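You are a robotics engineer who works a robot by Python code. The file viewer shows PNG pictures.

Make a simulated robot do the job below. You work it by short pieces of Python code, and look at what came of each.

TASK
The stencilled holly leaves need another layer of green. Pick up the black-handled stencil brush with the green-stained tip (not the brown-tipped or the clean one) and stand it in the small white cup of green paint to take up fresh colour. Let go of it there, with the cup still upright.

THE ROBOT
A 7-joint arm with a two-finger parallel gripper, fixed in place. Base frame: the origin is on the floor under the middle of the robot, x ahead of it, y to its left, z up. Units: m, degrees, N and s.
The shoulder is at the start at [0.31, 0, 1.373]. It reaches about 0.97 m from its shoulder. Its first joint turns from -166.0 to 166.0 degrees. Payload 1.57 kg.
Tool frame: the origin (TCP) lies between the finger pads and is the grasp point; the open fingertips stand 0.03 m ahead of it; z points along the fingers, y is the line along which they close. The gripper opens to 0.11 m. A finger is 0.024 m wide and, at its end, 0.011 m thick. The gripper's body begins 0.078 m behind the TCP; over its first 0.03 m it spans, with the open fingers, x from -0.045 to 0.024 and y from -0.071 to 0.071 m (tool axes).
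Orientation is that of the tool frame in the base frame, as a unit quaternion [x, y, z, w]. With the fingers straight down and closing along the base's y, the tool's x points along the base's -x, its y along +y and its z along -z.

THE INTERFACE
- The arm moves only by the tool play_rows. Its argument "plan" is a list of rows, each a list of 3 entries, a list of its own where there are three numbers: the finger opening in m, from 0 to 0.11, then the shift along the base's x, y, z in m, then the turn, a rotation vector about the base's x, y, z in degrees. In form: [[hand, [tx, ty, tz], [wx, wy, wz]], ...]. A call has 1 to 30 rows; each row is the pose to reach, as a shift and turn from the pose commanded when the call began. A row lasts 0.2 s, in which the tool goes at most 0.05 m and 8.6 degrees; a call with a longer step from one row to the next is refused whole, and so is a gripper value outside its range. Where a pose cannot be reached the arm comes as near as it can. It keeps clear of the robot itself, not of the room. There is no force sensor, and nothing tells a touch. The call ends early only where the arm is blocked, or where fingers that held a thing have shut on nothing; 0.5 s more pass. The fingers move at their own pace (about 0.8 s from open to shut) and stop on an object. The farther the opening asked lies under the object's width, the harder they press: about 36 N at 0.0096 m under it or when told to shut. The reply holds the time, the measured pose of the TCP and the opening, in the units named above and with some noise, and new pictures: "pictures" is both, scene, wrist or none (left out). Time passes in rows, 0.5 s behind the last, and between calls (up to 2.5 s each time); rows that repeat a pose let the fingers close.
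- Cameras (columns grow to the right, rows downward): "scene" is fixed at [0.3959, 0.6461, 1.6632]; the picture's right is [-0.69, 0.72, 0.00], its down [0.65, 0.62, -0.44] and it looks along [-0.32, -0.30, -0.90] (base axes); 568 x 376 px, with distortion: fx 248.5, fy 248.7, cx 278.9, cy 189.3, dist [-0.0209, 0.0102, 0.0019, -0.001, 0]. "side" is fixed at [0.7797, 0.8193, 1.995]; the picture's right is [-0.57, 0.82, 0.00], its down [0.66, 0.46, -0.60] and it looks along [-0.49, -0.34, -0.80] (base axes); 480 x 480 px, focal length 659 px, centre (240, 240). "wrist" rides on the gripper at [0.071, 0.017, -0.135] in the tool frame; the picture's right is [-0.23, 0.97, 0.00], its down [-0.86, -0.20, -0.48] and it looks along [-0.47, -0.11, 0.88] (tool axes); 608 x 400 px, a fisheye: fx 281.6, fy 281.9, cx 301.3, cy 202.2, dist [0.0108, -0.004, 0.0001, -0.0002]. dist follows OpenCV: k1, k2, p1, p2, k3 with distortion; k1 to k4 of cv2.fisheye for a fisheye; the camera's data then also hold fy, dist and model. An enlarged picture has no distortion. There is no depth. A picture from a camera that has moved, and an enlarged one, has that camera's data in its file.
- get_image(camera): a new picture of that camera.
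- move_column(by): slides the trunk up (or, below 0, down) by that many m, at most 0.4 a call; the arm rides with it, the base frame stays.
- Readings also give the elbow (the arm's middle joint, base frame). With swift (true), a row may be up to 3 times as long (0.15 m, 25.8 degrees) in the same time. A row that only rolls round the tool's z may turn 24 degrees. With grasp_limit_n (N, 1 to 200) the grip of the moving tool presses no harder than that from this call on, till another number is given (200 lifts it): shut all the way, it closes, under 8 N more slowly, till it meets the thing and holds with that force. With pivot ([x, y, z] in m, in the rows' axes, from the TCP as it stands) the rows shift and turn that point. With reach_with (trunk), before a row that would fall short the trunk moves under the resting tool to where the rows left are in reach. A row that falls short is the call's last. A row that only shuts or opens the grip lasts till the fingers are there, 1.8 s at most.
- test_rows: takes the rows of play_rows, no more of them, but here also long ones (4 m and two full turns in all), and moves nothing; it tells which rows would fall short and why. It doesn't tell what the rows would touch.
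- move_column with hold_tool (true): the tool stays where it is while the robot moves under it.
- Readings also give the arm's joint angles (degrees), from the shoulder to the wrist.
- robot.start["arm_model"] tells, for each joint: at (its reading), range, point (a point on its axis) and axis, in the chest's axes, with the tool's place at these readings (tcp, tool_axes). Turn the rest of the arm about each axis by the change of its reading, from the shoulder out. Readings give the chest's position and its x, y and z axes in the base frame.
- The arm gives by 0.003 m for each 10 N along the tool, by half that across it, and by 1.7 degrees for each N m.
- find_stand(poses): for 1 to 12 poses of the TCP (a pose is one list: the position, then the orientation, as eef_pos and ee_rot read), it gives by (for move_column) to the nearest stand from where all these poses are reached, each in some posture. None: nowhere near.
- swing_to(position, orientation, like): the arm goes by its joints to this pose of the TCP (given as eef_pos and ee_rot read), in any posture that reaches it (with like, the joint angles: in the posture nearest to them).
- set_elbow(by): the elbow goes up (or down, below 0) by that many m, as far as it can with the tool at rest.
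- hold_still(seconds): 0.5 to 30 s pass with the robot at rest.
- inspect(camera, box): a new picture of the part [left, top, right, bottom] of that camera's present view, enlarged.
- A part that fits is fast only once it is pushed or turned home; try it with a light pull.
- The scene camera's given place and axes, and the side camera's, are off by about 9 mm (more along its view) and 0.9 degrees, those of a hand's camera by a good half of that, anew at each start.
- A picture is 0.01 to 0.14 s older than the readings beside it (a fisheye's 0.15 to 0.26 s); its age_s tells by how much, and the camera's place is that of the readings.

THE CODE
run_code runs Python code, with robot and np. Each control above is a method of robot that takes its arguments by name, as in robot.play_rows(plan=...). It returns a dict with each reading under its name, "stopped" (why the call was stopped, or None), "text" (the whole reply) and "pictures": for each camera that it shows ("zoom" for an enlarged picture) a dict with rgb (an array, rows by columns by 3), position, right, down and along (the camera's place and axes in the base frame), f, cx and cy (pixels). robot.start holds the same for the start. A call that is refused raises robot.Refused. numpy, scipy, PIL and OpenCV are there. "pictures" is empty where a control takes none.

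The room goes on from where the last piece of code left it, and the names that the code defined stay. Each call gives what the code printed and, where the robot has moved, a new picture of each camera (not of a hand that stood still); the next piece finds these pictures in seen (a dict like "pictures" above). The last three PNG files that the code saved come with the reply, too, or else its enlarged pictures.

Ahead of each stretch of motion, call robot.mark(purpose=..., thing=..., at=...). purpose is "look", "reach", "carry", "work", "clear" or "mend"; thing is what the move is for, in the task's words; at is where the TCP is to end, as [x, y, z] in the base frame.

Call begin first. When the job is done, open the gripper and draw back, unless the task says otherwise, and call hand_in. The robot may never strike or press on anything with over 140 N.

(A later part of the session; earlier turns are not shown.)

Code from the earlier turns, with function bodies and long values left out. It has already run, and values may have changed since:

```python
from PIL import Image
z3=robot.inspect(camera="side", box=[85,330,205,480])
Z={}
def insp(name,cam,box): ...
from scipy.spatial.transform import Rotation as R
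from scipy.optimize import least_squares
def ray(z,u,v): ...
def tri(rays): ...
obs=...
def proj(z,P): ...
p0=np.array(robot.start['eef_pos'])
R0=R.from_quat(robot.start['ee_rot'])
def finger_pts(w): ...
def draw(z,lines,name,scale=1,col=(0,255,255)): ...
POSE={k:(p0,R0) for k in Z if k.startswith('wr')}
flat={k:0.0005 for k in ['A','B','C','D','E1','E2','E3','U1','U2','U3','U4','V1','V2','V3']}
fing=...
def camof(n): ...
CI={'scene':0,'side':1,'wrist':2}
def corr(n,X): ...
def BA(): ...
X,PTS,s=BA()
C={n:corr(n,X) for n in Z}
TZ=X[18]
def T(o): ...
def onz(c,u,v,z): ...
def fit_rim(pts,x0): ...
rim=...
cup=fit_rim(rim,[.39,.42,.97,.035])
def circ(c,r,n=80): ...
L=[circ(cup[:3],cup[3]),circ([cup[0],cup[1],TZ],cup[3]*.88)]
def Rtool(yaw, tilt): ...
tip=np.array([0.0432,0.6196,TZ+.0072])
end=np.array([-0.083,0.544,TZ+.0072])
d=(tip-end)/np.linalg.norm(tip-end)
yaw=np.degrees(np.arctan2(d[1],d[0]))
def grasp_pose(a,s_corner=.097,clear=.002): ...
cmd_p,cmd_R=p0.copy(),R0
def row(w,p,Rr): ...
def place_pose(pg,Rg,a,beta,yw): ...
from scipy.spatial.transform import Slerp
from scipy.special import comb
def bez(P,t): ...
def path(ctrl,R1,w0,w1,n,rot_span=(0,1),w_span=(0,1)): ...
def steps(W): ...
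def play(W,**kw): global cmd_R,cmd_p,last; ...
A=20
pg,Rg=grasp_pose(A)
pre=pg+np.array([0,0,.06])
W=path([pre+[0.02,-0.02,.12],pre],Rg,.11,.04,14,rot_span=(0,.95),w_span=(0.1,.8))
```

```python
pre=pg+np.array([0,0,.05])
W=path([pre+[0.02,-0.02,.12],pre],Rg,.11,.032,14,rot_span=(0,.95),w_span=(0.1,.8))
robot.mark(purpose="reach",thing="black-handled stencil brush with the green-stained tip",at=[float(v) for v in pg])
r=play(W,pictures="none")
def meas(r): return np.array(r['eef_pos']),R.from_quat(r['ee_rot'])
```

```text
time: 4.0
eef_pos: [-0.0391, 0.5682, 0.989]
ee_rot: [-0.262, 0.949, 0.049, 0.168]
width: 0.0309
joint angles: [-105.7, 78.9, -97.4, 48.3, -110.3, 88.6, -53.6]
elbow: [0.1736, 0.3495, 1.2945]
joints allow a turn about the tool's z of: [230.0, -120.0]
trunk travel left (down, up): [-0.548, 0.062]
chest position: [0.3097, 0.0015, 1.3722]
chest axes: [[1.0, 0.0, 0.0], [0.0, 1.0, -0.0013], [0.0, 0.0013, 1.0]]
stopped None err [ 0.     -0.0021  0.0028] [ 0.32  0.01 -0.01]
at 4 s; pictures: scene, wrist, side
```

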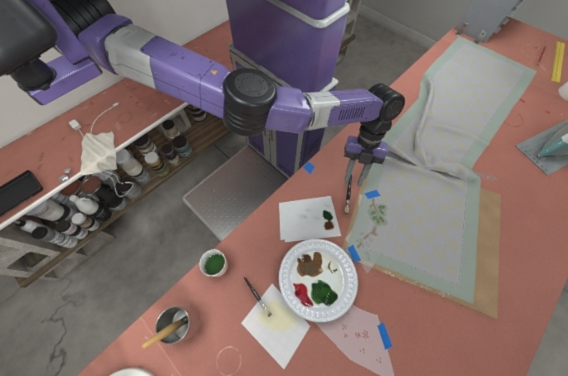

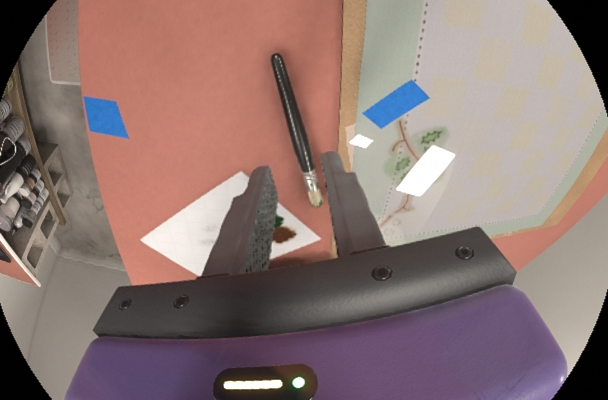

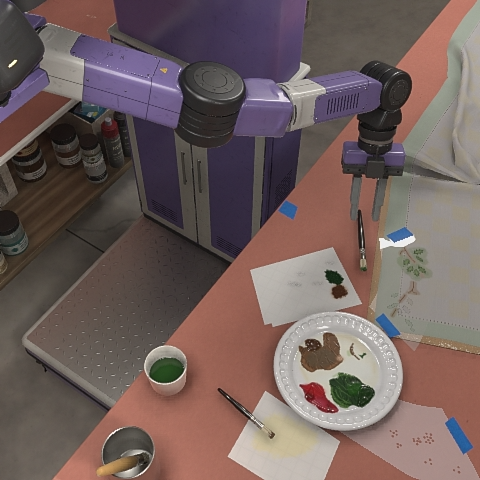

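```python
def insp(name,cam,box):
    rr=robot.inspect(camera=cam, box=box)
    z=rr['pictures']['zoom']
    Z[name]=z
    if 'eef_pos' in rr: POSE[name]=meas(rr); print(rr['eef_pos'],rr['ee_rot'],rr['width'])
    else: POSE[name]=meas(last)
    Image.fromarray(z['rgb']).save(f'{name}.png')
    print(name,{k:v for k,v in z.items() if k!='rgb'}, z['rgb'].shape)
    return z
insp('wr2_a','wrist',[215,45,385,215])
insp('wr2_b','wrist',[80,80,330,260])
insp('side_2','side',[325,190,410,275]);
```

```text
wr2_a {'position': array([-0.1455,  0.523 ,  1.0889]), 'right': array([-0.3179,  0.9446,  0.0815]), 'down': array([0.6506, 0.1548, 0.7435]), 'along': array([ 0.6896,  0.2894, -0.6638]), 'f': 872.4, 'cx': 308.8, 'cy': 564.4, 'age_s': 0.184} (608, 608, 3)
wr2_b {'position': array([-0.1455,  0.523 ,  1.0889]), 'right': array([-0.3179,  0.9446,  0.0815]), 'down': array([0.6506, 0.1548, 0.7435]), 'along': array([ 0.6896,  0.2894, -0.6638]), 'f': 508.9, 'cx': 552.4, 'cy': 389.0, 'age_s': 0.184} (608, 608, 3)
side_2 {'position': array([0.7797, 0.8193, 1.995 ]), 'right': array([-0.5723,  0.82  ,  0.    ]), 'down': array([ 0.6586,  0.4596, -0.5959]), 'along': array([-0.4886, -0.341 , -0.8031]), 'f': 3723.6, 'cx': -480.0, 'cy': 282.4, 'age_s': 0.026} (480, 480, 3)
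at 4 s; pictures: wr2_a.png, wr2_b.png, side_2.png
```

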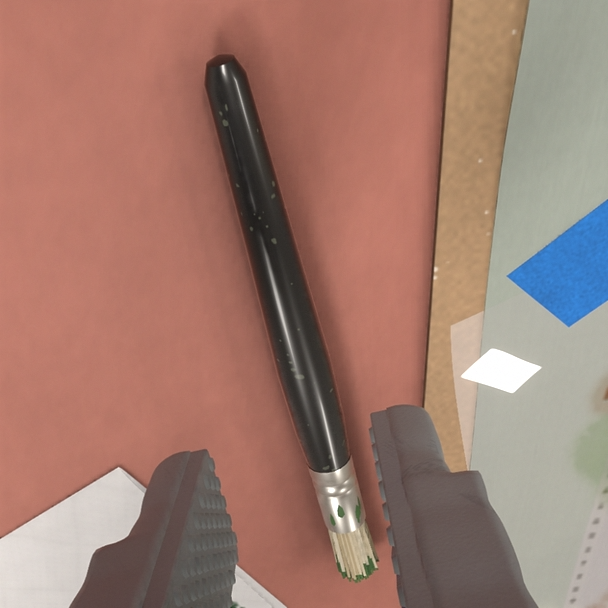

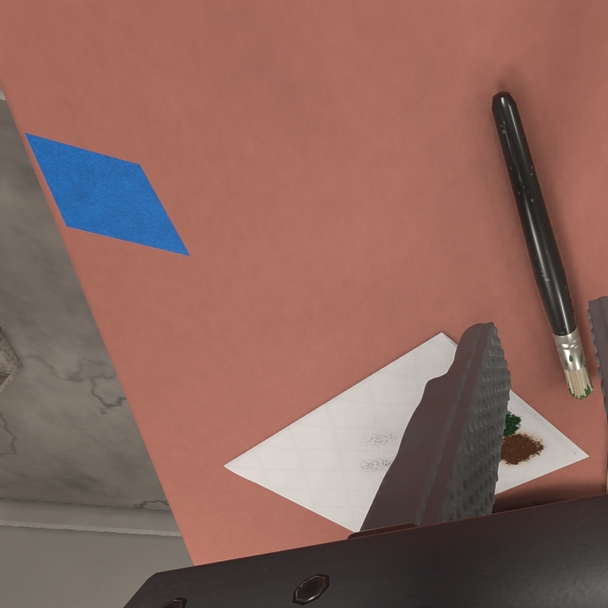

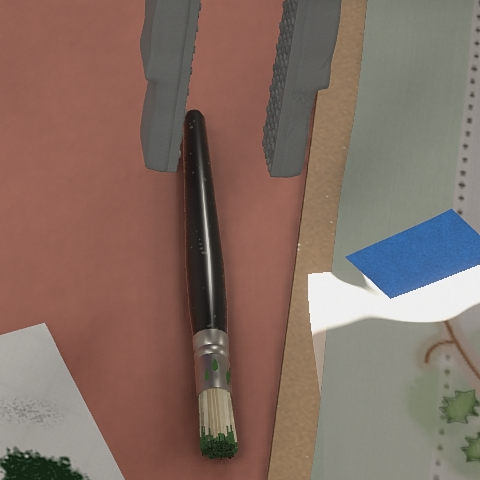

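```python
gi=robot.get_image(camera='wrist');print(gi['text'], {k:v for k,v in gi['pictures']['wrist'].items() if k!='rgb'})
p1,R1=meas(last)
for nm,(pp,RR) in (('wr_a',(p0,R0)),('wr2_a',(p1,R1)),('wr2_a',(cmd_p,cmd_R))):
    z=Z[nm];print(RR.inv().apply(z['position']-pp).round(4),RR.inv().apply(np.array([z['right'],z['down'],z['along']])).round(4).tolist())
insp('scene_2','scene',[325,150,395,220])
obs['A']['wr2_a']=(119,466.5);obs['A']['wr2_b']=(442,332)
obs['B']['wr2_b']=(590,457.5);obs['C']['wr2_b']=(223,466)
obs['E1']['wr2_b']=(190,256);obs['E2']['wr2_b']=(140.5,165);obs['E3']['wr2_b']=(66.5,226.5)
obs['W1']={'wr2_a':(506.5,276),'side_b':(397,213),'scene_b':(384,178)}
obs['W2']={'wr2_a':(568.5,327),'side_b':(444,257.5),'scene_b':(408.5,213.5)}
X,PTS,s=BA();print(np.abs(s.fun).max())
C={n:corr(n,X) for n in Z};TZ=X[18]
print('end',T({'side_b':(235.5,60),'scene_b':(301,60),'wr_b':(365,90.5),'wr2_a':(221,64)}))
print('ferrule top',T({'side_b':(252.5,302),'scene_b':(282.5,225),'wr_d':(455,104),'wr_a':(211,148),'wr2_a':(330,462)}))
print('tip',T({'side_b':(263,417),'scene_b':(273,305),'wr_d':(497,191),'wr_a':(240,208),'wr2_a':(358,569)}))
L=[p1+R1.apply(l) for l in finger_pts(.031)]+[np.array([tip,end])]
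draw(C['wr2_a'],L,'o1.png');draw(C['side_2'],L,'o2.png',2);draw(C['scene_2'],L,'o3.png',2);
```

```text
taken {'position': array([-0.1455,  0.523 ,  1.0889]), 'right': array([-0.3179,  0.9446,  0.0815]), 'down': array([0.6506, 0.1548, 0.7435]), 'along': array([ 0.6896,  0.2894, -0.6638]), 'f': 281.6, 'cx': 301.3, 'cy': 202.2, 'fy': 281.9, 'dist': array([ 0.0108, -0.004 ,  0.0001, -0.0002]), 'model': 'fisheye', 'age_s': 0.184}
[ 0.0729  0.016  -0.1331] [[-0.227, 0.9739, -0.0005], [-0.8545, -0.1995, -0.4795], [-0.4671, -0.1083, 0.8776]]
[ 0.0731  0.0164 -0.1332] [[-0.226, 0.9741, 0.0013], [-0.8552, -0.1978, -0.4792], [-0.4664, -0.1093, 0.8777]]
[ 0.0734  0.0141 -0.136 ] [[-0.2278, 0.9737, -0.0038], [-0.8535, -0.2015, -0.4806], [-0.4686, -0.1061, 0.877]]
scene_2 {'position': array([0.3959, 0.6461, 1.6632]), 'right': array([-0.6895,  0.7243,  0.    ]), 'down': array([ 0.6507,  0.6195, -0.439 ]), 'along': array([-0.3179, -0.3027, -0.8985]), 'f': 1330.4, 'cx': -152.5, 'cy': 212.2, 'age_s': 0.036} (377, 568, 3)
cost 93.69492555298237 118 table 0.900160204174238 0.0009076342113117971
scene [ 3.7  4.1 -9.5] [-0.43  0.05 -0.51]
side [-1.5  5.7  7.2] [-0.31  0.78  0.42]
wrist [1.2 2.6 5.4] [-0.05  0.3  -0.  ]
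4.048402665650127
end (array([-0.0831,  0.5445,  0.9091]), array([0.0006, 0.0003, 0.0014, 0.0009]))
ferrule top (array([0.0057, 0.5981, 0.9085]), array([0.0007, 0.0012, 0.0016, 0.0008, 0.0013]))
tip (array([0.0434, 0.6214, 0.9078]), array([0.0006, 0.0003, 0.0002, 0.0012, 0.0008]))
at 4 s; pictures: o1.png, o2.png, o3.png
```

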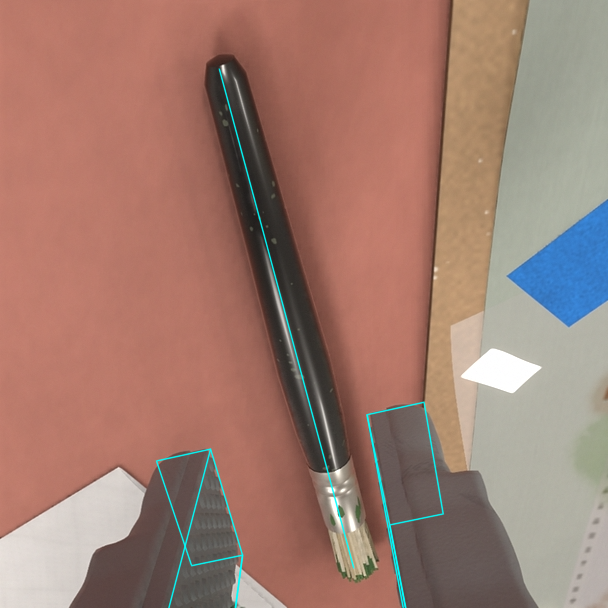

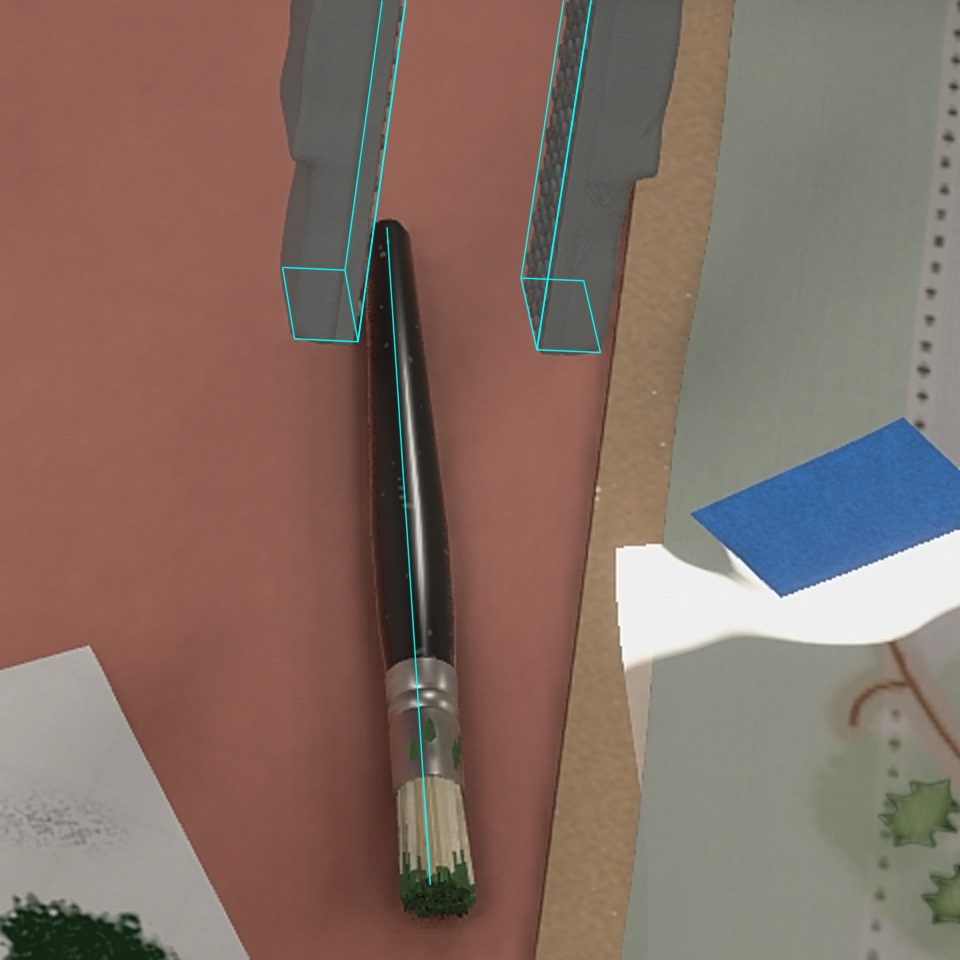

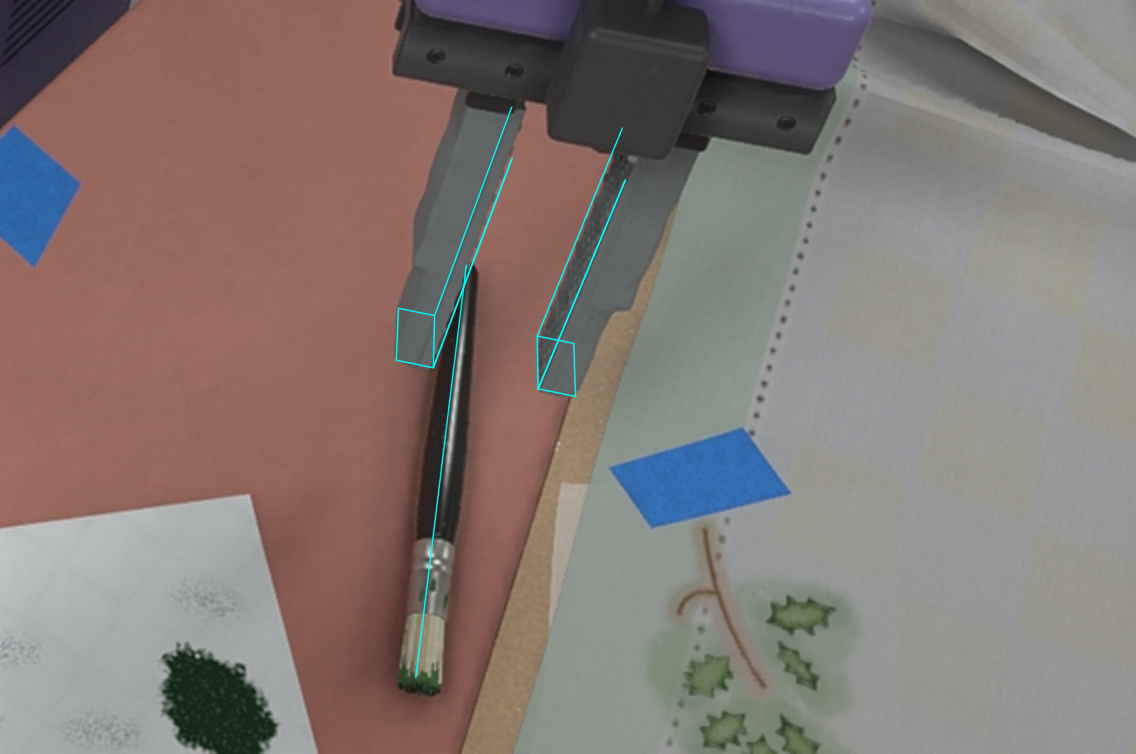

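```python
tip=np.array([0.0434,0.6214,.9078]);end=np.array([-0.0831,0.5445,.9078])
d=(tip-end)/np.linalg.norm(tip-end);yaw=np.degrees(np.arctan2(d[1],d[0]))
pg,Rg=grasp_pose(A,s_corner=.097,clear=.0012);print(pg,yaw)
robot.mark(purpose="reach",thing="black-handled stencil brush with the green-stained tip",at=[float(v) for v in pg])
W=path([pg],Rg,.032,.032,5)
r=play(W,pictures="none")
insp('wr3_a','wrist',[215,45,385,245]);insp('side_3','side',[325,190,410,275]);
```

```text
[-0.03861843  0.57154058  0.93365522] 31.295632914903994
time: 5.5
eef_pos: [-0.0402, 0.5693, 0.9332]
ee_rot: [-0.266, 0.948, 0.047, 0.167]
width: 0.0309
joint angles: [-109.6, 74.6, -98.6, 39.1, -111.1, 83.0, -57.2]
elbow: [0.1518, 0.3317, 1.2658]
joints allow a turn about the tool's z of: [230.0, -110.0]
trunk travel left (down, up): [-0.548, 0.062]
chest position: [0.3097, 0.0015, 1.3722]
chest axes: [[1.0, 0.0, 0.0001], [0.0, 1.0, -0.0013], [-0.0001, 0.0013, 1.0]]
stopped None err [-0.0016 -0.0022 -0.0005] [0.01 0.02 0.05]
wr3_a {'position': array([-0.1469,  0.524 ,  1.0358]), 'right': array([-0.3243,  0.9427,  0.0788]), 'down': array([0.6509, 0.1619, 0.7418]), 'along': array([ 0.6865,  0.2918, -0.6661]), 'f': 758.2, 'cx': 308.2, 'cy': 488.3, 'age_s': 0.181} (608, 608, 3)
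side_3 {'position': array([0.7797, 0.8193, 1.995 ]), 'right': array([-0.5723,  0.82  ,  0.    ]), 'down': array([ 0.6586,  0.4596, -0.5959]), 'along': array([-0.4886, -0.341 , -0.8031]), 'f': 3723.6, 'cx': -480.0, 'cy': 282.4, 'age_s': 0.024} (480, 480, 3)
at 5 s; pictures: scene, wrist, side, wr3_a.png, side_3.png
```

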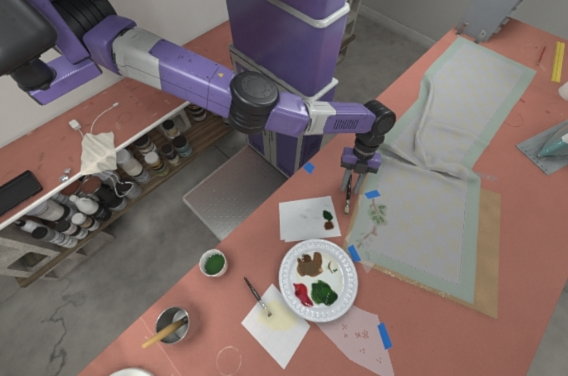

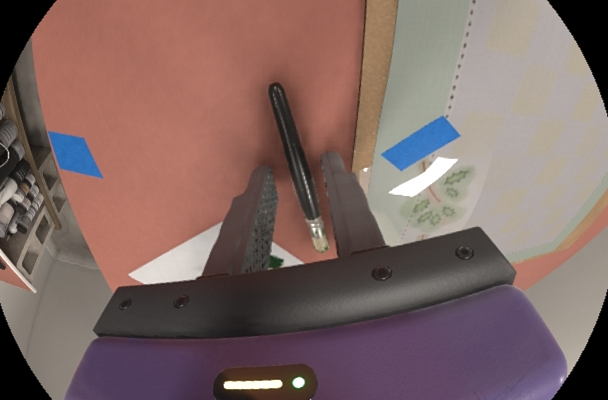

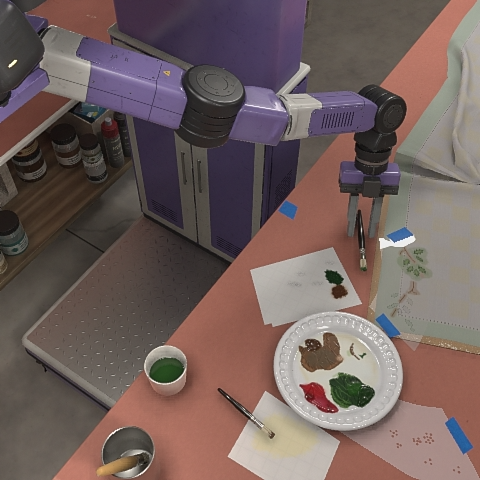

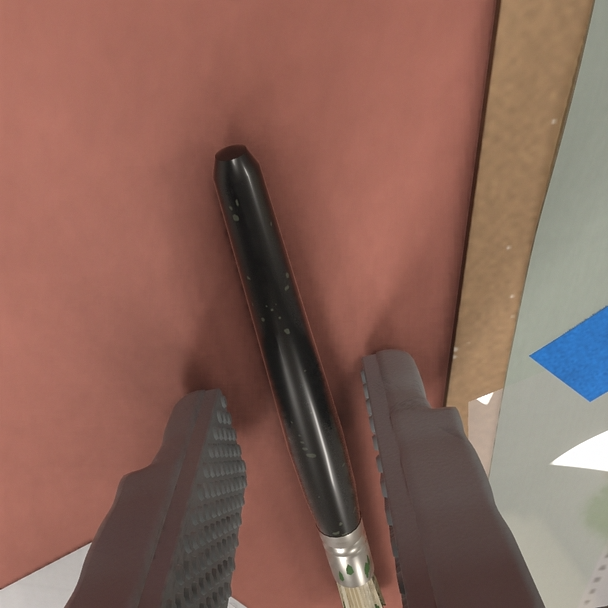

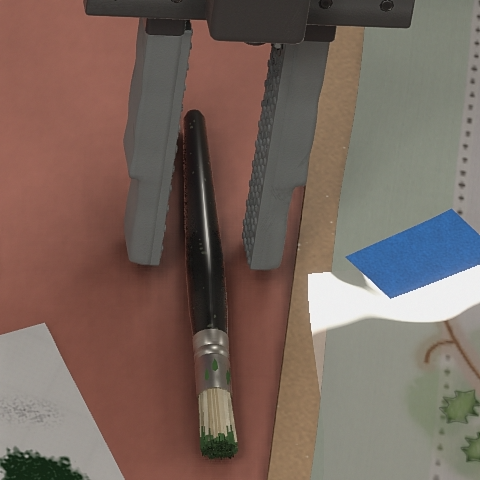

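```python
Mt=np.array([[-0.2265, 0.974, 0.0], [-0.8548, -0.1987, -0.4794], [-0.4668, -0.1087, 0.8776]]).T
def tool_from_cam(z,off=(0.073,0.0162,-0.1332)):
    M=np.c_[z['right'],z['down'],z['along']];Rr=R.from_matrix(M@Mt.T)
    return z['position']-Rr.apply(off),Rr
C={n:corr(n,X) for n in Z}
p3,R3=tool_from_cam(Z['wr3_a']);print(p3,p3+R3.apply([.012,0,.03]),R3.inv().apply(tip-p3),R3.inv().apply(end-p3))
L=[p3+R3.apply(l) for l in finger_pts(.031)]+[np.array([tip,end])]
draw(C['wr3_a'],L,'o1.png');draw(C['side_3'],L,'o2.png',2);
print(proj(C['wr3_a'],PTS['W1']),proj(C['wr3_a'],PTS['W2']))
```

```text
[-0.04114473  0.56957998  0.9354408 ] [-0.04207279  0.5690791   0.90314703] [-0.08379698  0.00027837  0.05979238] [0.05537387 0.00033514 0.00932128]
[[526.98873765 370.21221628]] [[586.99497858 414.96409484]]
at 5 s; pictures: o1.png, o2.png
```

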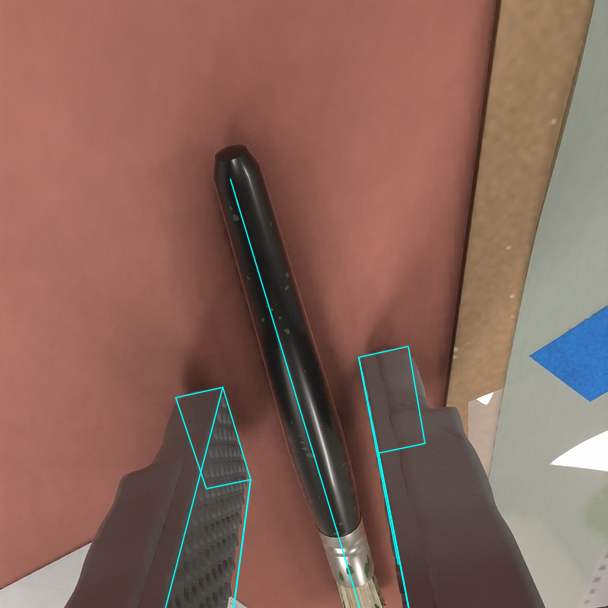

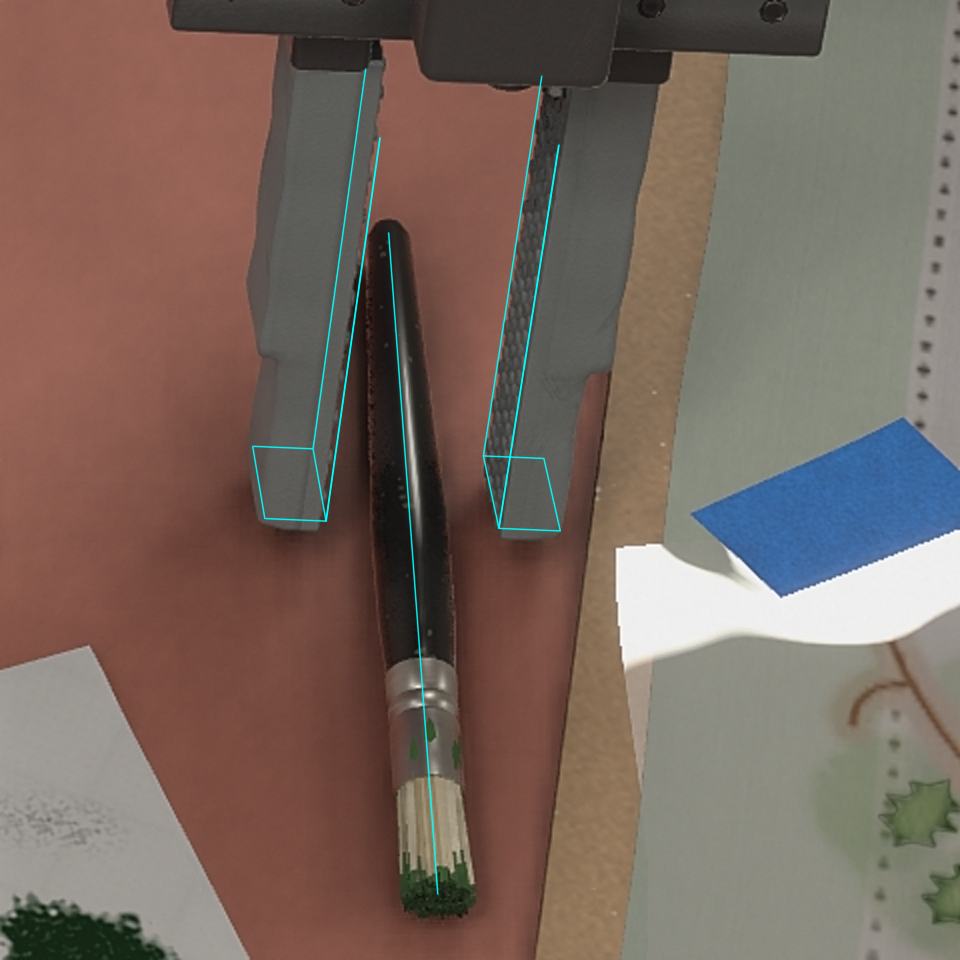

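```python
insp('wr3_b','wrist',[45,100,260,285]);insp('wr3_c','wrist',[310,95,480,235]);insp('scene_3','scene',[325,150,395,220]);
```

```text
wr3_b {'position': array([-0.1469,  0.524 ,  1.0358]), 'right': array([-0.3243,  0.9427,  0.0788]), 'down': array([0.6509, 0.1619, 0.7418]), 'along': array([ 0.6865,  0.2918, -0.6661]), 'f': 499.4, 'cx': 681.5, 'cy': 332.3, 'age_s': 0.181} (608, 608, 3)
wr3_c {'position': array([-0.1469,  0.524 ,  1.0358]), 'right': array([-0.3243,  0.9427,  0.0788]), 'down': array([0.6509, 0.1619, 0.7418]), 'along': array([ 0.6865,  0.2918, -0.6661]), 'f': 814.5, 'cx': -25.6, 'cy': 438.5, 'age_s': 0.181} (608, 608, 3)
scene_3 {'position': array([0.3959, 0.6461, 1.6632]), 'right': array([-0.6895,  0.7243,  0.    ]), 'down': array([ 0.6507,  0.6195, -0.439 ]), 'along': array([-0.3179, -0.3027, -0.8985]), 'f': 1330.4, 'cx': -152.5, 'cy': 212.2, 'age_s': 0.034} (377, 568, 3)
at 5 s; pictures: wr3_b.png, wr3_c.png, scene_3.png
```

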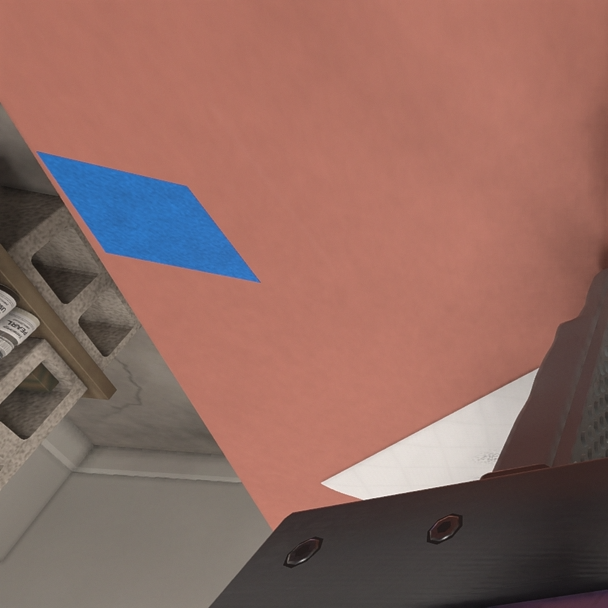

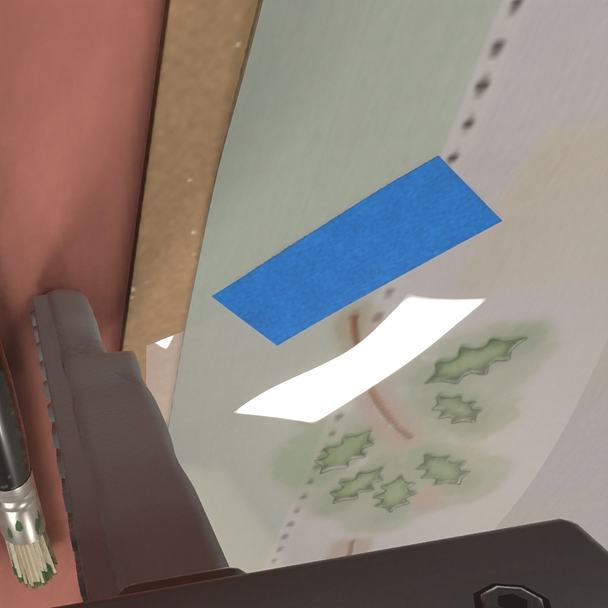

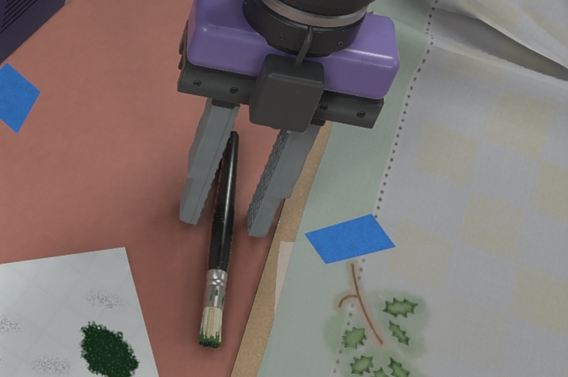

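```python
obs['E1']['wr3_b']=(261,282.5);obs['E2']['wr3_b']=(188,186.5);obs['E3']['wr3_b']=(106,252.5);obs['C']['wr3_b']=(320,484)
obs['W1']['wr3_c']=(211.5,296);obs['W2']['wr3_c']=(277,345.5);obs['W1']['wr3_a']=(529,355.5);obs['W2']['wr3_a']=(590,401.5)
obs['W3']={'wr3_c':(438.5,155.5),'scene_b':(463,154.5),'side_2':(452,208.5)}
obs['W4']={'wr3_c':(502.5,220.5),'scene_b':(491,193),'side_a':(440,91)}
obs['K1']={'wr3_a':(554.5,121),'wr2_a':(480,160.5),'wr3_c':(238,44.5)}
obs['K2']={'wr3_a':(455,353.5),'wr2_a':(435.5,273),'side_2':(299,246.5)}
obs['H1']={'wr3_a':(235.5,217.5),'wr2_a':(225.5,122.5),'side_2':(191,127)}
obs['H2']={'wr3_a':(287,331),'wr2_a':(274.5,241),'side_2':(206.5,172.5)}
def stop_of(n):
    if n.startswith('wr2') or n.endswith('_2'): return 1
    if n.startswith('wr3') or n.endswith('_3'): return 2
    return 0
STOPS=[[(p0,R0),tool_from_cam(Z['wr_a'],(.071,.017,-.135))],[(p1,R1),tool_from_cam(Z['wr2_a'],(.071,.017,-.135))],[meas(last),tool_from_cam(Z['wr3_a'],(.071,.017,-.135))]]
h=.0155
fing2=fing+[('wr2_a',(371,413),(.012,h,.03)),('wr2_a',(207,449),(.012,-h,.03)),('wr2_a',(236,557),(-.012,-h,.03)),
('wr3_a',(362,356.5),(.012,h,.03)),('wr3_a',(220,388),(.012,-h,.03)),('wr3_a',(245,482),(-.012,-h,.03)),
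('side_2',(176,171),(-.012,-h,.03)),('side_2',(271,176),(-.012,h,.03)),('side_3',(158.5,265),(-.012,-h,.03)),('side_3',(251,269),(-.012,h,.03)),
('scene_3',(194,224),(-.012,-h,.03)),('scene_3',(248.5,235.5),(-.012,h,.03))]
def BA2():
    keys=list(obs);ns=len(STOPS)
    P0=np.array([tri([ray(corr(c,X),*uv) for c,uv in obs[k].items()])[0] for k in keys])
    x0=np.r_[X[:19],np.zeros(6*ns),np.zeros(3),P0.ravel()]
    o1=19;o2=19+6*ns;o3=o2+3
    def tp(x,i): return STOPS[i][0][0]+x[o1+6*i:o1+6*i+3],R.from_rotvec(x[o1+6*i+3:o1+6*i+6])*STOPS[i][0][1]
    def cam(x,n):
        if not n.startswith('wr'): return corr(n,x)
        pp,RR=tp(x,stop_of(n));M=RR.as_matrix()@Mt;c=x[12:18];M2=M@R.from_rotvec(c[3:]).as_matrix()
        return dict(Z[n],position=pp+RR.apply([.071,.017,-.135])+M@c[:3],right=M2[:,0],down=M2[:,1],along=M2[:,2])
    def res(x):
        r=[]
        for cm,i in CI.items():
            s=0.55 if cm=='wrist' else 1
            r+=list(x[6*i:6*i+3]/(s*np.array([.005,.005,.008])))+list(x[6*i+3:6*i+6]/np.radians(s*.55))
        for i in range(ns):
            pp,RR=tp(x,i)
            for q,Q in STOPS[i]: r+=list((pp-q)/.0013)+list((RR*Q.inv()).as_rotvec()/np.radians(.12))
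        r+=list(x[o2:o3]/np.array([.001,.0015,.0005]))
        CC={n:cam(x,n) for n in Z}
        P=x[o3:].reshape(-1,3)
        for k,p in zip(keys,P):
            for c,uv in obs[k].items():
                dist=np.linalg.norm(p-CC[c]['position'])
                r+=list((proj(CC[c],p)[0]-uv)/np.hypot(0.7,0.0002*CC[c]['f']/dist))
            if k in flat: r.append((p[2]-x[18]-flat[k])/0.0004)
        for c,uv,t in fing2:
            pp,RR=tp(x,stop_of(c))
            p=pp+RR.apply(np.array(t)+np.sign(t)*x[o2:o3]);dist=np.linalg.norm(p-CC[c]['position'])
            r+=list((proj(CC[c],p)[0]-uv)/np.hypot(1,0.0005*CC[c]['f']/dist))
        return np.array(r)
    s=least_squares(res,x0,x_scale=0.01,loss='soft_l1',f_scale=2)
    x=s.x;cov=np.linalg.inv(s.jac.T@s.jac)
    print('cost',2*s.cost,len(s.fun)-len(x0),'table',x[18],'fing',x[o2:o3].round(4))
    for cm,i in CI.items(): print(cm,(x[6*i:6*i+3]*1000).round(1),np.degrees(x[6*i+3:6*i+6]).round(2))
    for i in range(ns): print(i,tp(x,i)[0].round(4))
    j=o1+6*2+2;print('sd',np.sqrt(cov[j,j]+cov[18,18]-2*cov[j,18]))
    return x,dict(zip(keys,x[o3:].reshape(-1,3))),[tp(x,i) for i in range(ns)],{n:cam(x,n) for n in Z}
X2,PTS,TP,C=BA2()
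p3,R3=TP[2];print('corner clearance',(p3+R3.apply([.012,0,.03]))[2]-X2[18],PTS['H1'],PTS['H2'])
print('end',T({'side_b':(235.5,60),'scene_b':(301,60),'wr2_a':(221,60),'wr3_a':(231,152)}))
print('tip',T({'side_b':(263,417),'scene_b':(273,305),'wr_d':(497,191),'wr_a':(240,208),'wr2_a':(358,569),'wr3_c':(37,570)}))
```

```text
cost 599.7793119699261 194 table 0.8984182915984672 fing [-0.0001  0.001  -0.0001]
scene [  4.8   4.5 -10.1] [-0.35 -0.02 -0.59]
side [-3.6  4.3  5.9] [-0.37  0.86  0.28]
wrist [0.2 0.4 4.2] [-0.11  0.27 -0.12]
0 [0.1743 0.3668 1.1983]
1 [-0.0409  0.5675  0.9864]
2 [-0.0398  0.5693  0.9347]
sd 0.0006247509964876792
corner clearance 0.003994130485306391 [-0.0770918   0.54621861  0.90964359] [-0.05850629  0.56170704  0.91307958]
end (array([-0.0863,  0.5429,  0.9057]), array([0.0003, 0.0002, 0.0002, 0.0002]))
tip (array([0.0415, 0.621 , 0.9059]), array([0.0007, 0.0004, 0.0003, 0.0012, 0.001 , 0.0002]))
at 5 s; pictures: none, as the robot has not moved
```

```python
for k,p in PTS.items():
    for c,uv in obs[k].items():
        e=proj(C[c],p)[0]-uv
        if np.abs(e).max()>1.5: print(k,c,e.round(1))
for c,uv,t in fing2:
    pp,RR=TP[stop_of(c)];print(c,(proj(C[c],pp+RR.apply(np.array(t)+np.sign(t)*[0,.001,0]))[0]-uv).round(1))
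print({k:round(PTS[k][2]-X2[18],4) for k in PTS})
```

```text
E1 side_a [-1.8 -0.1]
E3 side_a [-0.2 -4.2]
K1 wr3_a [-0.9  2.5]
K1 wr2_a [   0.6 -169.2]
K1 wr3_c [0.1 2.1]
wr_fr [ 3.6 -3.9]
wr_fr [6.5 3.2]
wr_fl [-4.7 -0.5]
wr_fl [-0.5  5.1]
side_g [-1.9  0.5]
side_g [-0.2 -1.2]
side_g [-0.5  0.4]
scene_g [1.2 0.7]
scene_g [-0.4  0.6]
wr2_a [-0.2 -0.2]
wr2_a [-1.  -0.2]
wr2_a [ 1.8 -3.3]
wr3_a [0.1 0.1]
wr3_a [-1.1 -0.2]
wr3_a [ 1.5 -3. ]
side_2 [0.2 1.6]
side_2 [-0.  1.]
side_3 [-0.8  0. ]
side_3 [-1.5  0.1]
scene_3 [1.2 0.4]
scene_3 [-0.9 -0.5]
{'A': np.float64(0.0008), 'B': np.float64(0.0006), 'C': np.float64(0.0005), 'D': np.float64(0.0006), 'T1': np.float64(0.0046), 'T2': np.float64(0.0043), 'T3': np.float64(0.0088), 'T4': np.float64(0.0057), 'S1': np.float64(0.0053), 'E1': np.float64(0.0004), 'E2': np.float64(0.0004), 'E3': np.float64(0.0004), 'U1': np.float64(0.0002), 'U2': np.float64(0.0005), 'U3': np.float64(0.0007), 'U4': np.float64(0.0004), 'V1': np.float64(0.0005), 'V2': np.float64(0.0005), 'V3': np.float64(0.0005), 'D2': np.float64(0.0003), 'W1': np.float64(0.0046), 'W2': np.float64(0.0049), 'W3': np.float64(0.0062), 'W4': np.float64(0.0045), 'K1': np.float64(0.056), 'K2': np.float64(0.0037), 'H1': np.float64(0.0112), 'H2': np.float64(0.0147)}
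at 5 s; pictures: none, as the robot has not moved
```

```python
del obs['K1']; del obs['E3']['side_a']
X2,PTS,TP,C=BA2()
p3,R3=TP[2];print('corner clearance',(p3+R3.apply([.012,0,.03]))[2]-X2[18],PTS['H1'],PTS['H2'])
e_=T({'side_b':(235.5,60),'scene_b':(301,60),'wr2_a':(221,60),'wr3_a':(231,152)});t_=T({'side_b':(263,417),'scene_b':(273,305),'wr_d':(497,191),'wr_a':(240,208),'wr2_a':(358,569),'wr3_c':(37,570)})
print(e_,t_,R3.inv().apply(e_[0]-p3),R3.inv().apply(t_[0]-p3))
cup=fit_rim(rim,[.39,.42,.97,.035])
```

```text
cost 105.53058856070486 189 table 0.8983389962667688 fing [-0.0001  0.001  -0.0001]
scene [  4.5   4.6 -11.1] [-0.34 -0.02 -0.6 ]
side [-4.6  3.4  4.8] [-0.42  0.89  0.26]
wrist [0.2 0.4 3.8] [-0.11  0.27 -0.14]
0 [0.1745 0.3667 1.1985]
1 [-0.0408  0.5676  0.9863]
2 [-0.0401  0.5694  0.9345]
sd 0.0006232710542400037
corner clearance 0.003898247479405814 [-0.07725743  0.54627834  0.90931707] [-0.05863829  0.56180976  0.91281019]
(array([-0.0865,  0.543 ,  0.9055]), array([0.0002, 0.0001, 0.0001, 0.0001])) (array([0.0415, 0.6211, 0.9058]), array([0.0007, 0.0004, 0.0003, 0.0013, 0.001 , 0.0003])) [0.06005463 0.00157341 0.00909048] [-0.08099866  0.00168975  0.05995948]
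[0.4423 0.4445 0.9593 0.0361] [ 0.  -0.1 -0.  -0.1 -1.2  0.3 -0.7 -0.1  0.3  0.5 -0.2  0.7  0.5  0.8
 -0.2 -0.   0.3 -0.1 -0.1 -0.6]
at 5 s; pictures: none, as the robot has not moved
```

```python
TZ=X2[18];tip=t_[0];end=e_[0]
n_=np.array([-d[1],d[0],0])
pg2=cmd_p+d*.003+n_*.0015+[0,0,-.0023]
robot.mark(purpose="reach",thing="black-handled stencil brush with the green-stained tip",at=[float(v) for v in pg2])
r=play([(.024,pg2,cmd_R),(0,pg2,cmd_R)],pictures="none",grasp_limit_n=20)
insp('wr4_a','wrist',[215,65,385,260]);insp('side_4','side',[325,190,410,275]);
```

```text
time: 6.8
eef_pos: [-0.0366, 0.5733, 0.9335]
ee_rot: [-0.268, 0.948, 0.045, 0.165]
width: 0.0124
joint angles: [-110.0, 74.4, -98.4, 37.6, -110.8, 82.6, -58.5]
elbow: [0.1488, 0.3319, 1.2657]
joints allow a turn about the tool's z of: [230.0, -110.0]
trunk travel left (down, up): [-0.548, 0.062]
chest position: [0.3097, 0.0015, 1.3722]
chest axes: [[1.0, 0.0, 0.0001], [0.0, 1.0, -0.0013], [-0.0001, 0.0013, 1.0]]
stopped None err [ 0.0002 -0.0011  0.0021] [-0.31  0.17  0.24]
wr4_a {'position': array([-0.1429,  0.5265,  1.0355]), 'right': array([-0.3262,  0.9424,  0.0748]), 'down': array([0.6507, 0.1663, 0.7409]), 'along': array([ 0.6857,  0.2904, -0.6674]), 'f': 799.3, 'cx': 308.2, 'cy': 436.4, 'age_s': 0.202} (608, 608, 3)
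side_4 {'position': array([0.7797, 0.8193, 1.995 ]), 'right': array([-0.5723,  0.82  ,  0.    ]), 'down': array([ 0.6586,  0.4596, -0.5959]), 'along': array([-0.4886, -0.341 , -0.8031]), 'f': 3723.6, 'cx': -480.0, 'cy': 282.4, 'age_s': 0.044} (480, 480, 3)
at 7 s; pictures: scene, wrist, side, wr4_a.png, side_4.png
```

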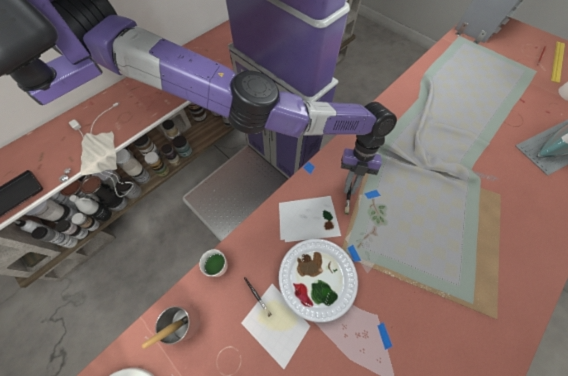

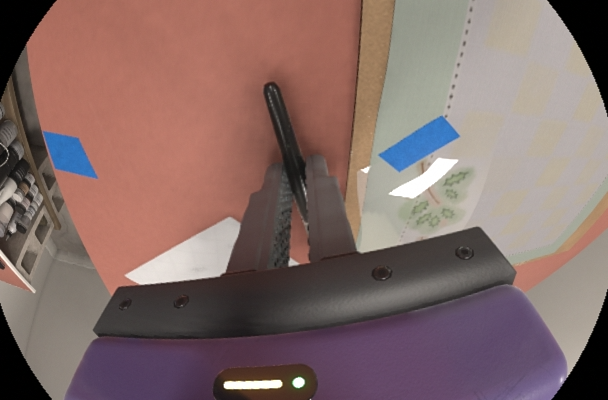

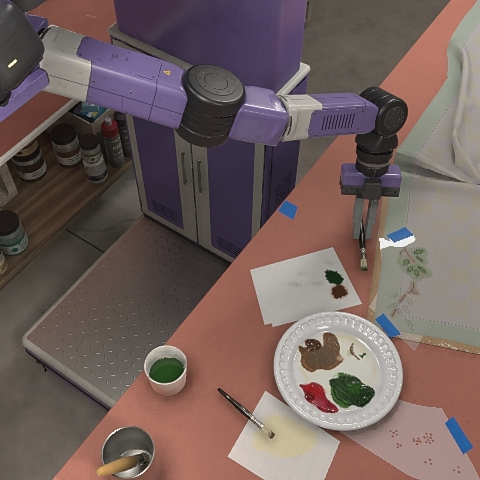

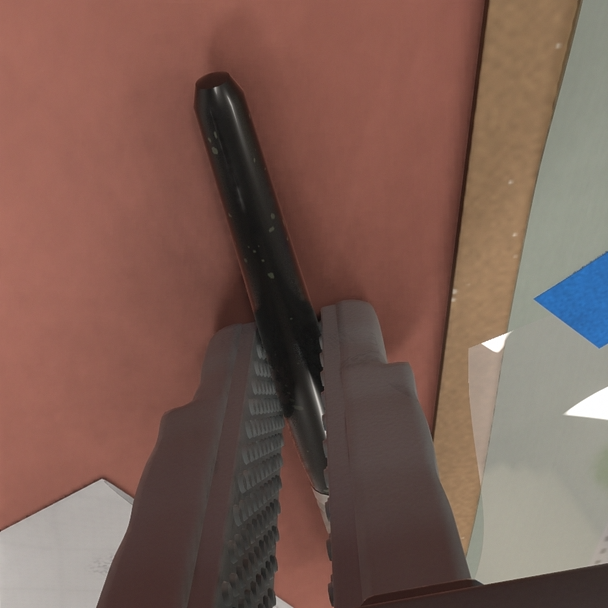

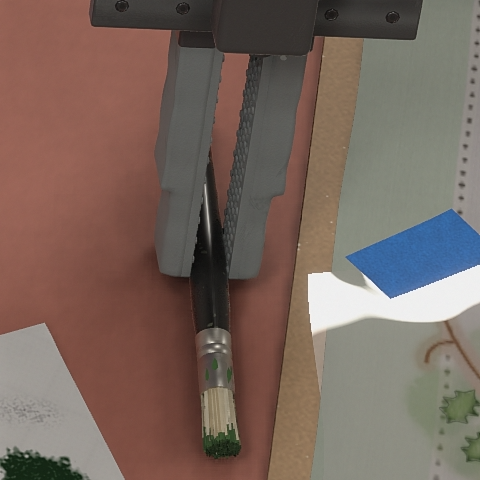

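```python
tip_t=np.array([-0.0778,0,0.0572]);BETA=20;YW=0
Rp=Rtool(YW,A-(90-BETA));dd=np.array([1.,0,0]);b=np.radians(BETA)
tip_final=np.array([cup[0],cup[1],TZ+.003+.007*np.sin(b)])+dd*(-0.0066)
pp=tip_final-Rp.apply(tip_t);print(pp)
robot.mark(purpose="carry",thing="green-tipped stencil brush to the small white cup of green paint",at=[float(v) for v in pp])
W=path([cmd_p+[0,0,.03],cmd_p+[.008,-.002,.05]],cmd_R,0,0,4)
r=play(W,pictures="none")
insp('wr5_a','wrist',[215,65,385,260]);insp('side_5','side',[325,180,410,265]);
```

```text
[0.4295067  0.44453234 1.00009885]
time: 8.1
eef_pos: [-0.0303, 0.5711, 0.9831]
ee_rot: [-0.268, 0.948, 0.045, 0.166]
width: 0.0124
joint angles: [-104.4, 78.8, -98.1, 49.0, -109.8, 87.9, -54.5]
elbow: [0.1807, 0.353, 1.2929]
joints allow a turn about the tool's z of: [240.0, -120.0]
trunk travel left (down, up): [-0.548, 0.062]
chest position: [0.3097, 0.0016, 1.3722]
chest axes: [[1.0, 0.0, 0.0001], [0.0, 1.0, -0.0014], [-0.0001, 0.0014, 1.0]]
stopped None err [-0.0015 -0.0013  0.0017] [-0.28  0.06  0.24]
wr5_a {'position': array([-0.1352,  0.5269,  1.0846]), 'right': array([-0.3255,  0.9426,  0.0746]), 'down': array([0.6504, 0.1658, 0.7413]), 'along': array([ 0.6864,  0.2898, -0.6671]), 'f': 799.3, 'cx': 308.2, 'cy': 436.4, 'age_s': 0.189} (608, 608, 3)
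side_5 {'position': array([0.7797, 0.8193, 1.995 ]), 'right': array([-0.5723,  0.82  ,  0.    ]), 'down': array([ 0.6586,  0.4596, -0.5959]), 'along': array([-0.4886, -0.341 , -0.8031]), 'f': 3723.6, 'cx': -480.0, 'cy': 338.8, 'age_s': 0.031} (480, 480, 3)
at 8 s; pictures: scene, wrist, side, wr5_a.png, side_5.png
```

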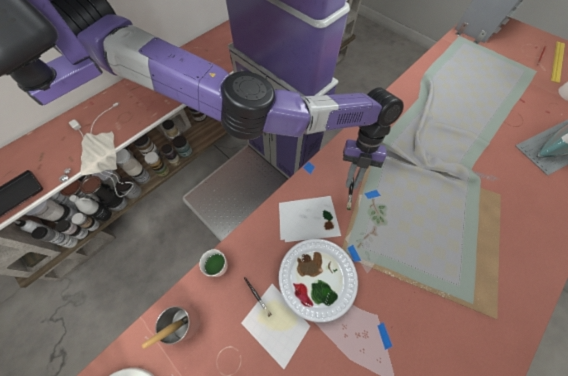

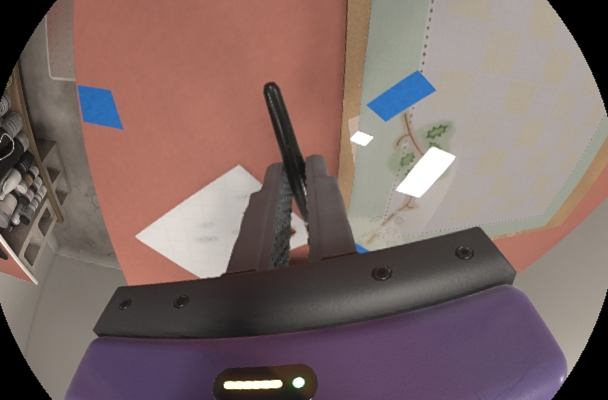

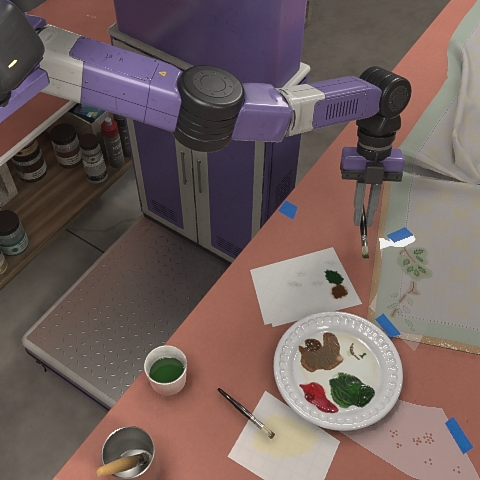

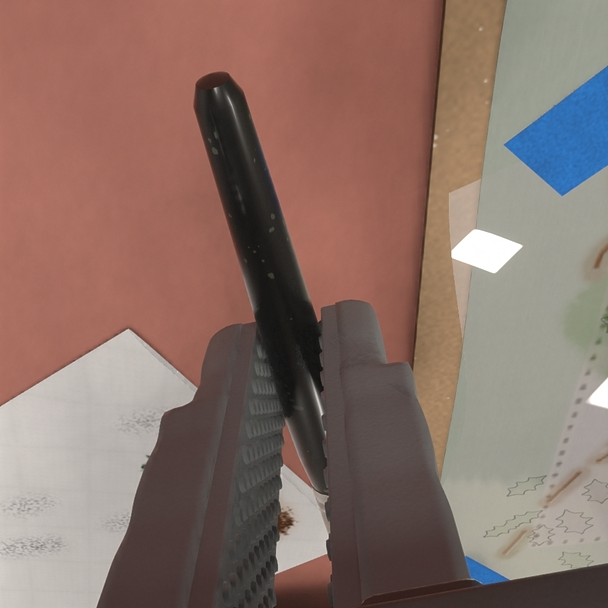

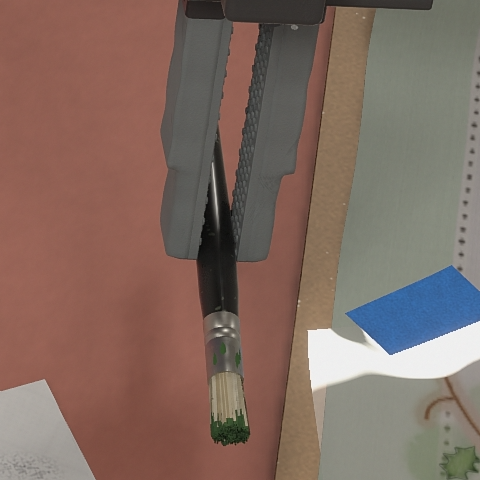

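```python
prep=pp+[.008,0,.08]
W=path([cmd_p+[.06,-.015,.11],prep+[-.10,.03,.06],prep],Rp,0,0,20,rot_span=(0.02,.95))
print(steps(W))
for w in W: print(w[1].round(3),(w[1]+w[2].apply(tip_t)).round(3),(w[1]+w[2].apply([0,0,-.243])).round(3))
t=robot.test_rows(plan=[row(*w) for w in W]+[row(0,pp,Rp),row(.04,pp-Rp.apply([0,0,.1])+[0,0,.05],Rp)])['text'];print(t)
if t.startswith('every row') and steps(W)[0]<.05 and steps(W)[1]<8.6:
    r=play(W,pictures="none")
```

```text
(np.float64(0.03476279080011875), np.float64(5.437590150010486))
[-0.027  0.572  0.984] [0.052 0.62  0.957] [-0.098  0.529  1.213]
[-0.021  0.571  0.993] [0.058 0.618 0.965] [-0.091  0.528  1.222]
[-0.01   0.568  1.006] [0.068 0.614 0.974] [-0.07   0.529  1.238]
[0.007 0.563 1.022] [0.085 0.607 0.985] [-0.04   0.53   1.258]
[0.033 0.556 1.039] [0.108 0.597 0.995] [0.003 0.529 1.279]
[0.062 0.548 1.055] [0.136 0.585 1.004] [0.053 0.528 1.297]
[0.094 0.54  1.068] [0.163 0.573 1.01 ] [0.104 0.525 1.31 ]
[0.126 0.531 1.079] [0.191 0.561 1.014] [0.156 0.522 1.32 ]
[0.158 0.523 1.088] [0.218 0.548 1.017] [0.209 0.517 1.325]
[0.191 0.514 1.095] [0.246 0.535 1.018] [0.261 0.512 1.327]
[0.224 0.505 1.1  ] [0.273 0.523 1.019] [0.314 0.506 1.326]
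[0.257 0.495 1.104] [0.3   0.51  1.018] [0.366 0.498 1.321]
[0.291 0.486 1.106] [0.326 0.497 1.017] [0.418 0.49  1.313]
[0.324 0.477 1.106] [0.352 0.485 1.014] [0.469 0.481 1.301]
[0.358 0.468 1.103] [0.378 0.472 1.009] [0.518 0.471 1.286]
[0.387 0.459 1.098] [0.4   0.461 1.003] [0.562 0.461 1.268]
[0.41  0.453 1.092] [0.417 0.453 0.996] [0.594 0.453 1.251]
[0.426 0.448 1.086] [0.432 0.448 0.99 ] [0.612 0.448 1.243]
[0.435 0.445 1.082] [0.441 0.445 0.985] [0.621 0.445 1.238]
[0.438 0.445 1.08 ] [0.444 0.445 0.984] [0.624 0.445 1.236]
every row is in reach
time: 12.9
eef_pos: [0.4374, 0.4425, 1.081]
ee_rot: [0.0, 0.906, -0.001, -0.423]
width: 0.0124
joint angles: [-12.0, 59.1, -76.4, 91.6, -71.7, 93.2, -76.4]
elbow: [0.6276, 0.1035, 1.1853]
joints allow a turn about the tool's z of: [300.0, -100.0]
trunk travel left (down, up): [-0.548, 0.062]
chest position: [0.3107, 0.0025, 1.3715]
chest axes: [[1.0, 0.0, -0.0006], [0.0, 1.0, -0.0009], [0.0006, 0.0009, 1.0]]
stopped None err [-0.0001 -0.002   0.0009] [-0.1   0.05  0.05]
at 13 s; pictures: scene, wrist, side
```

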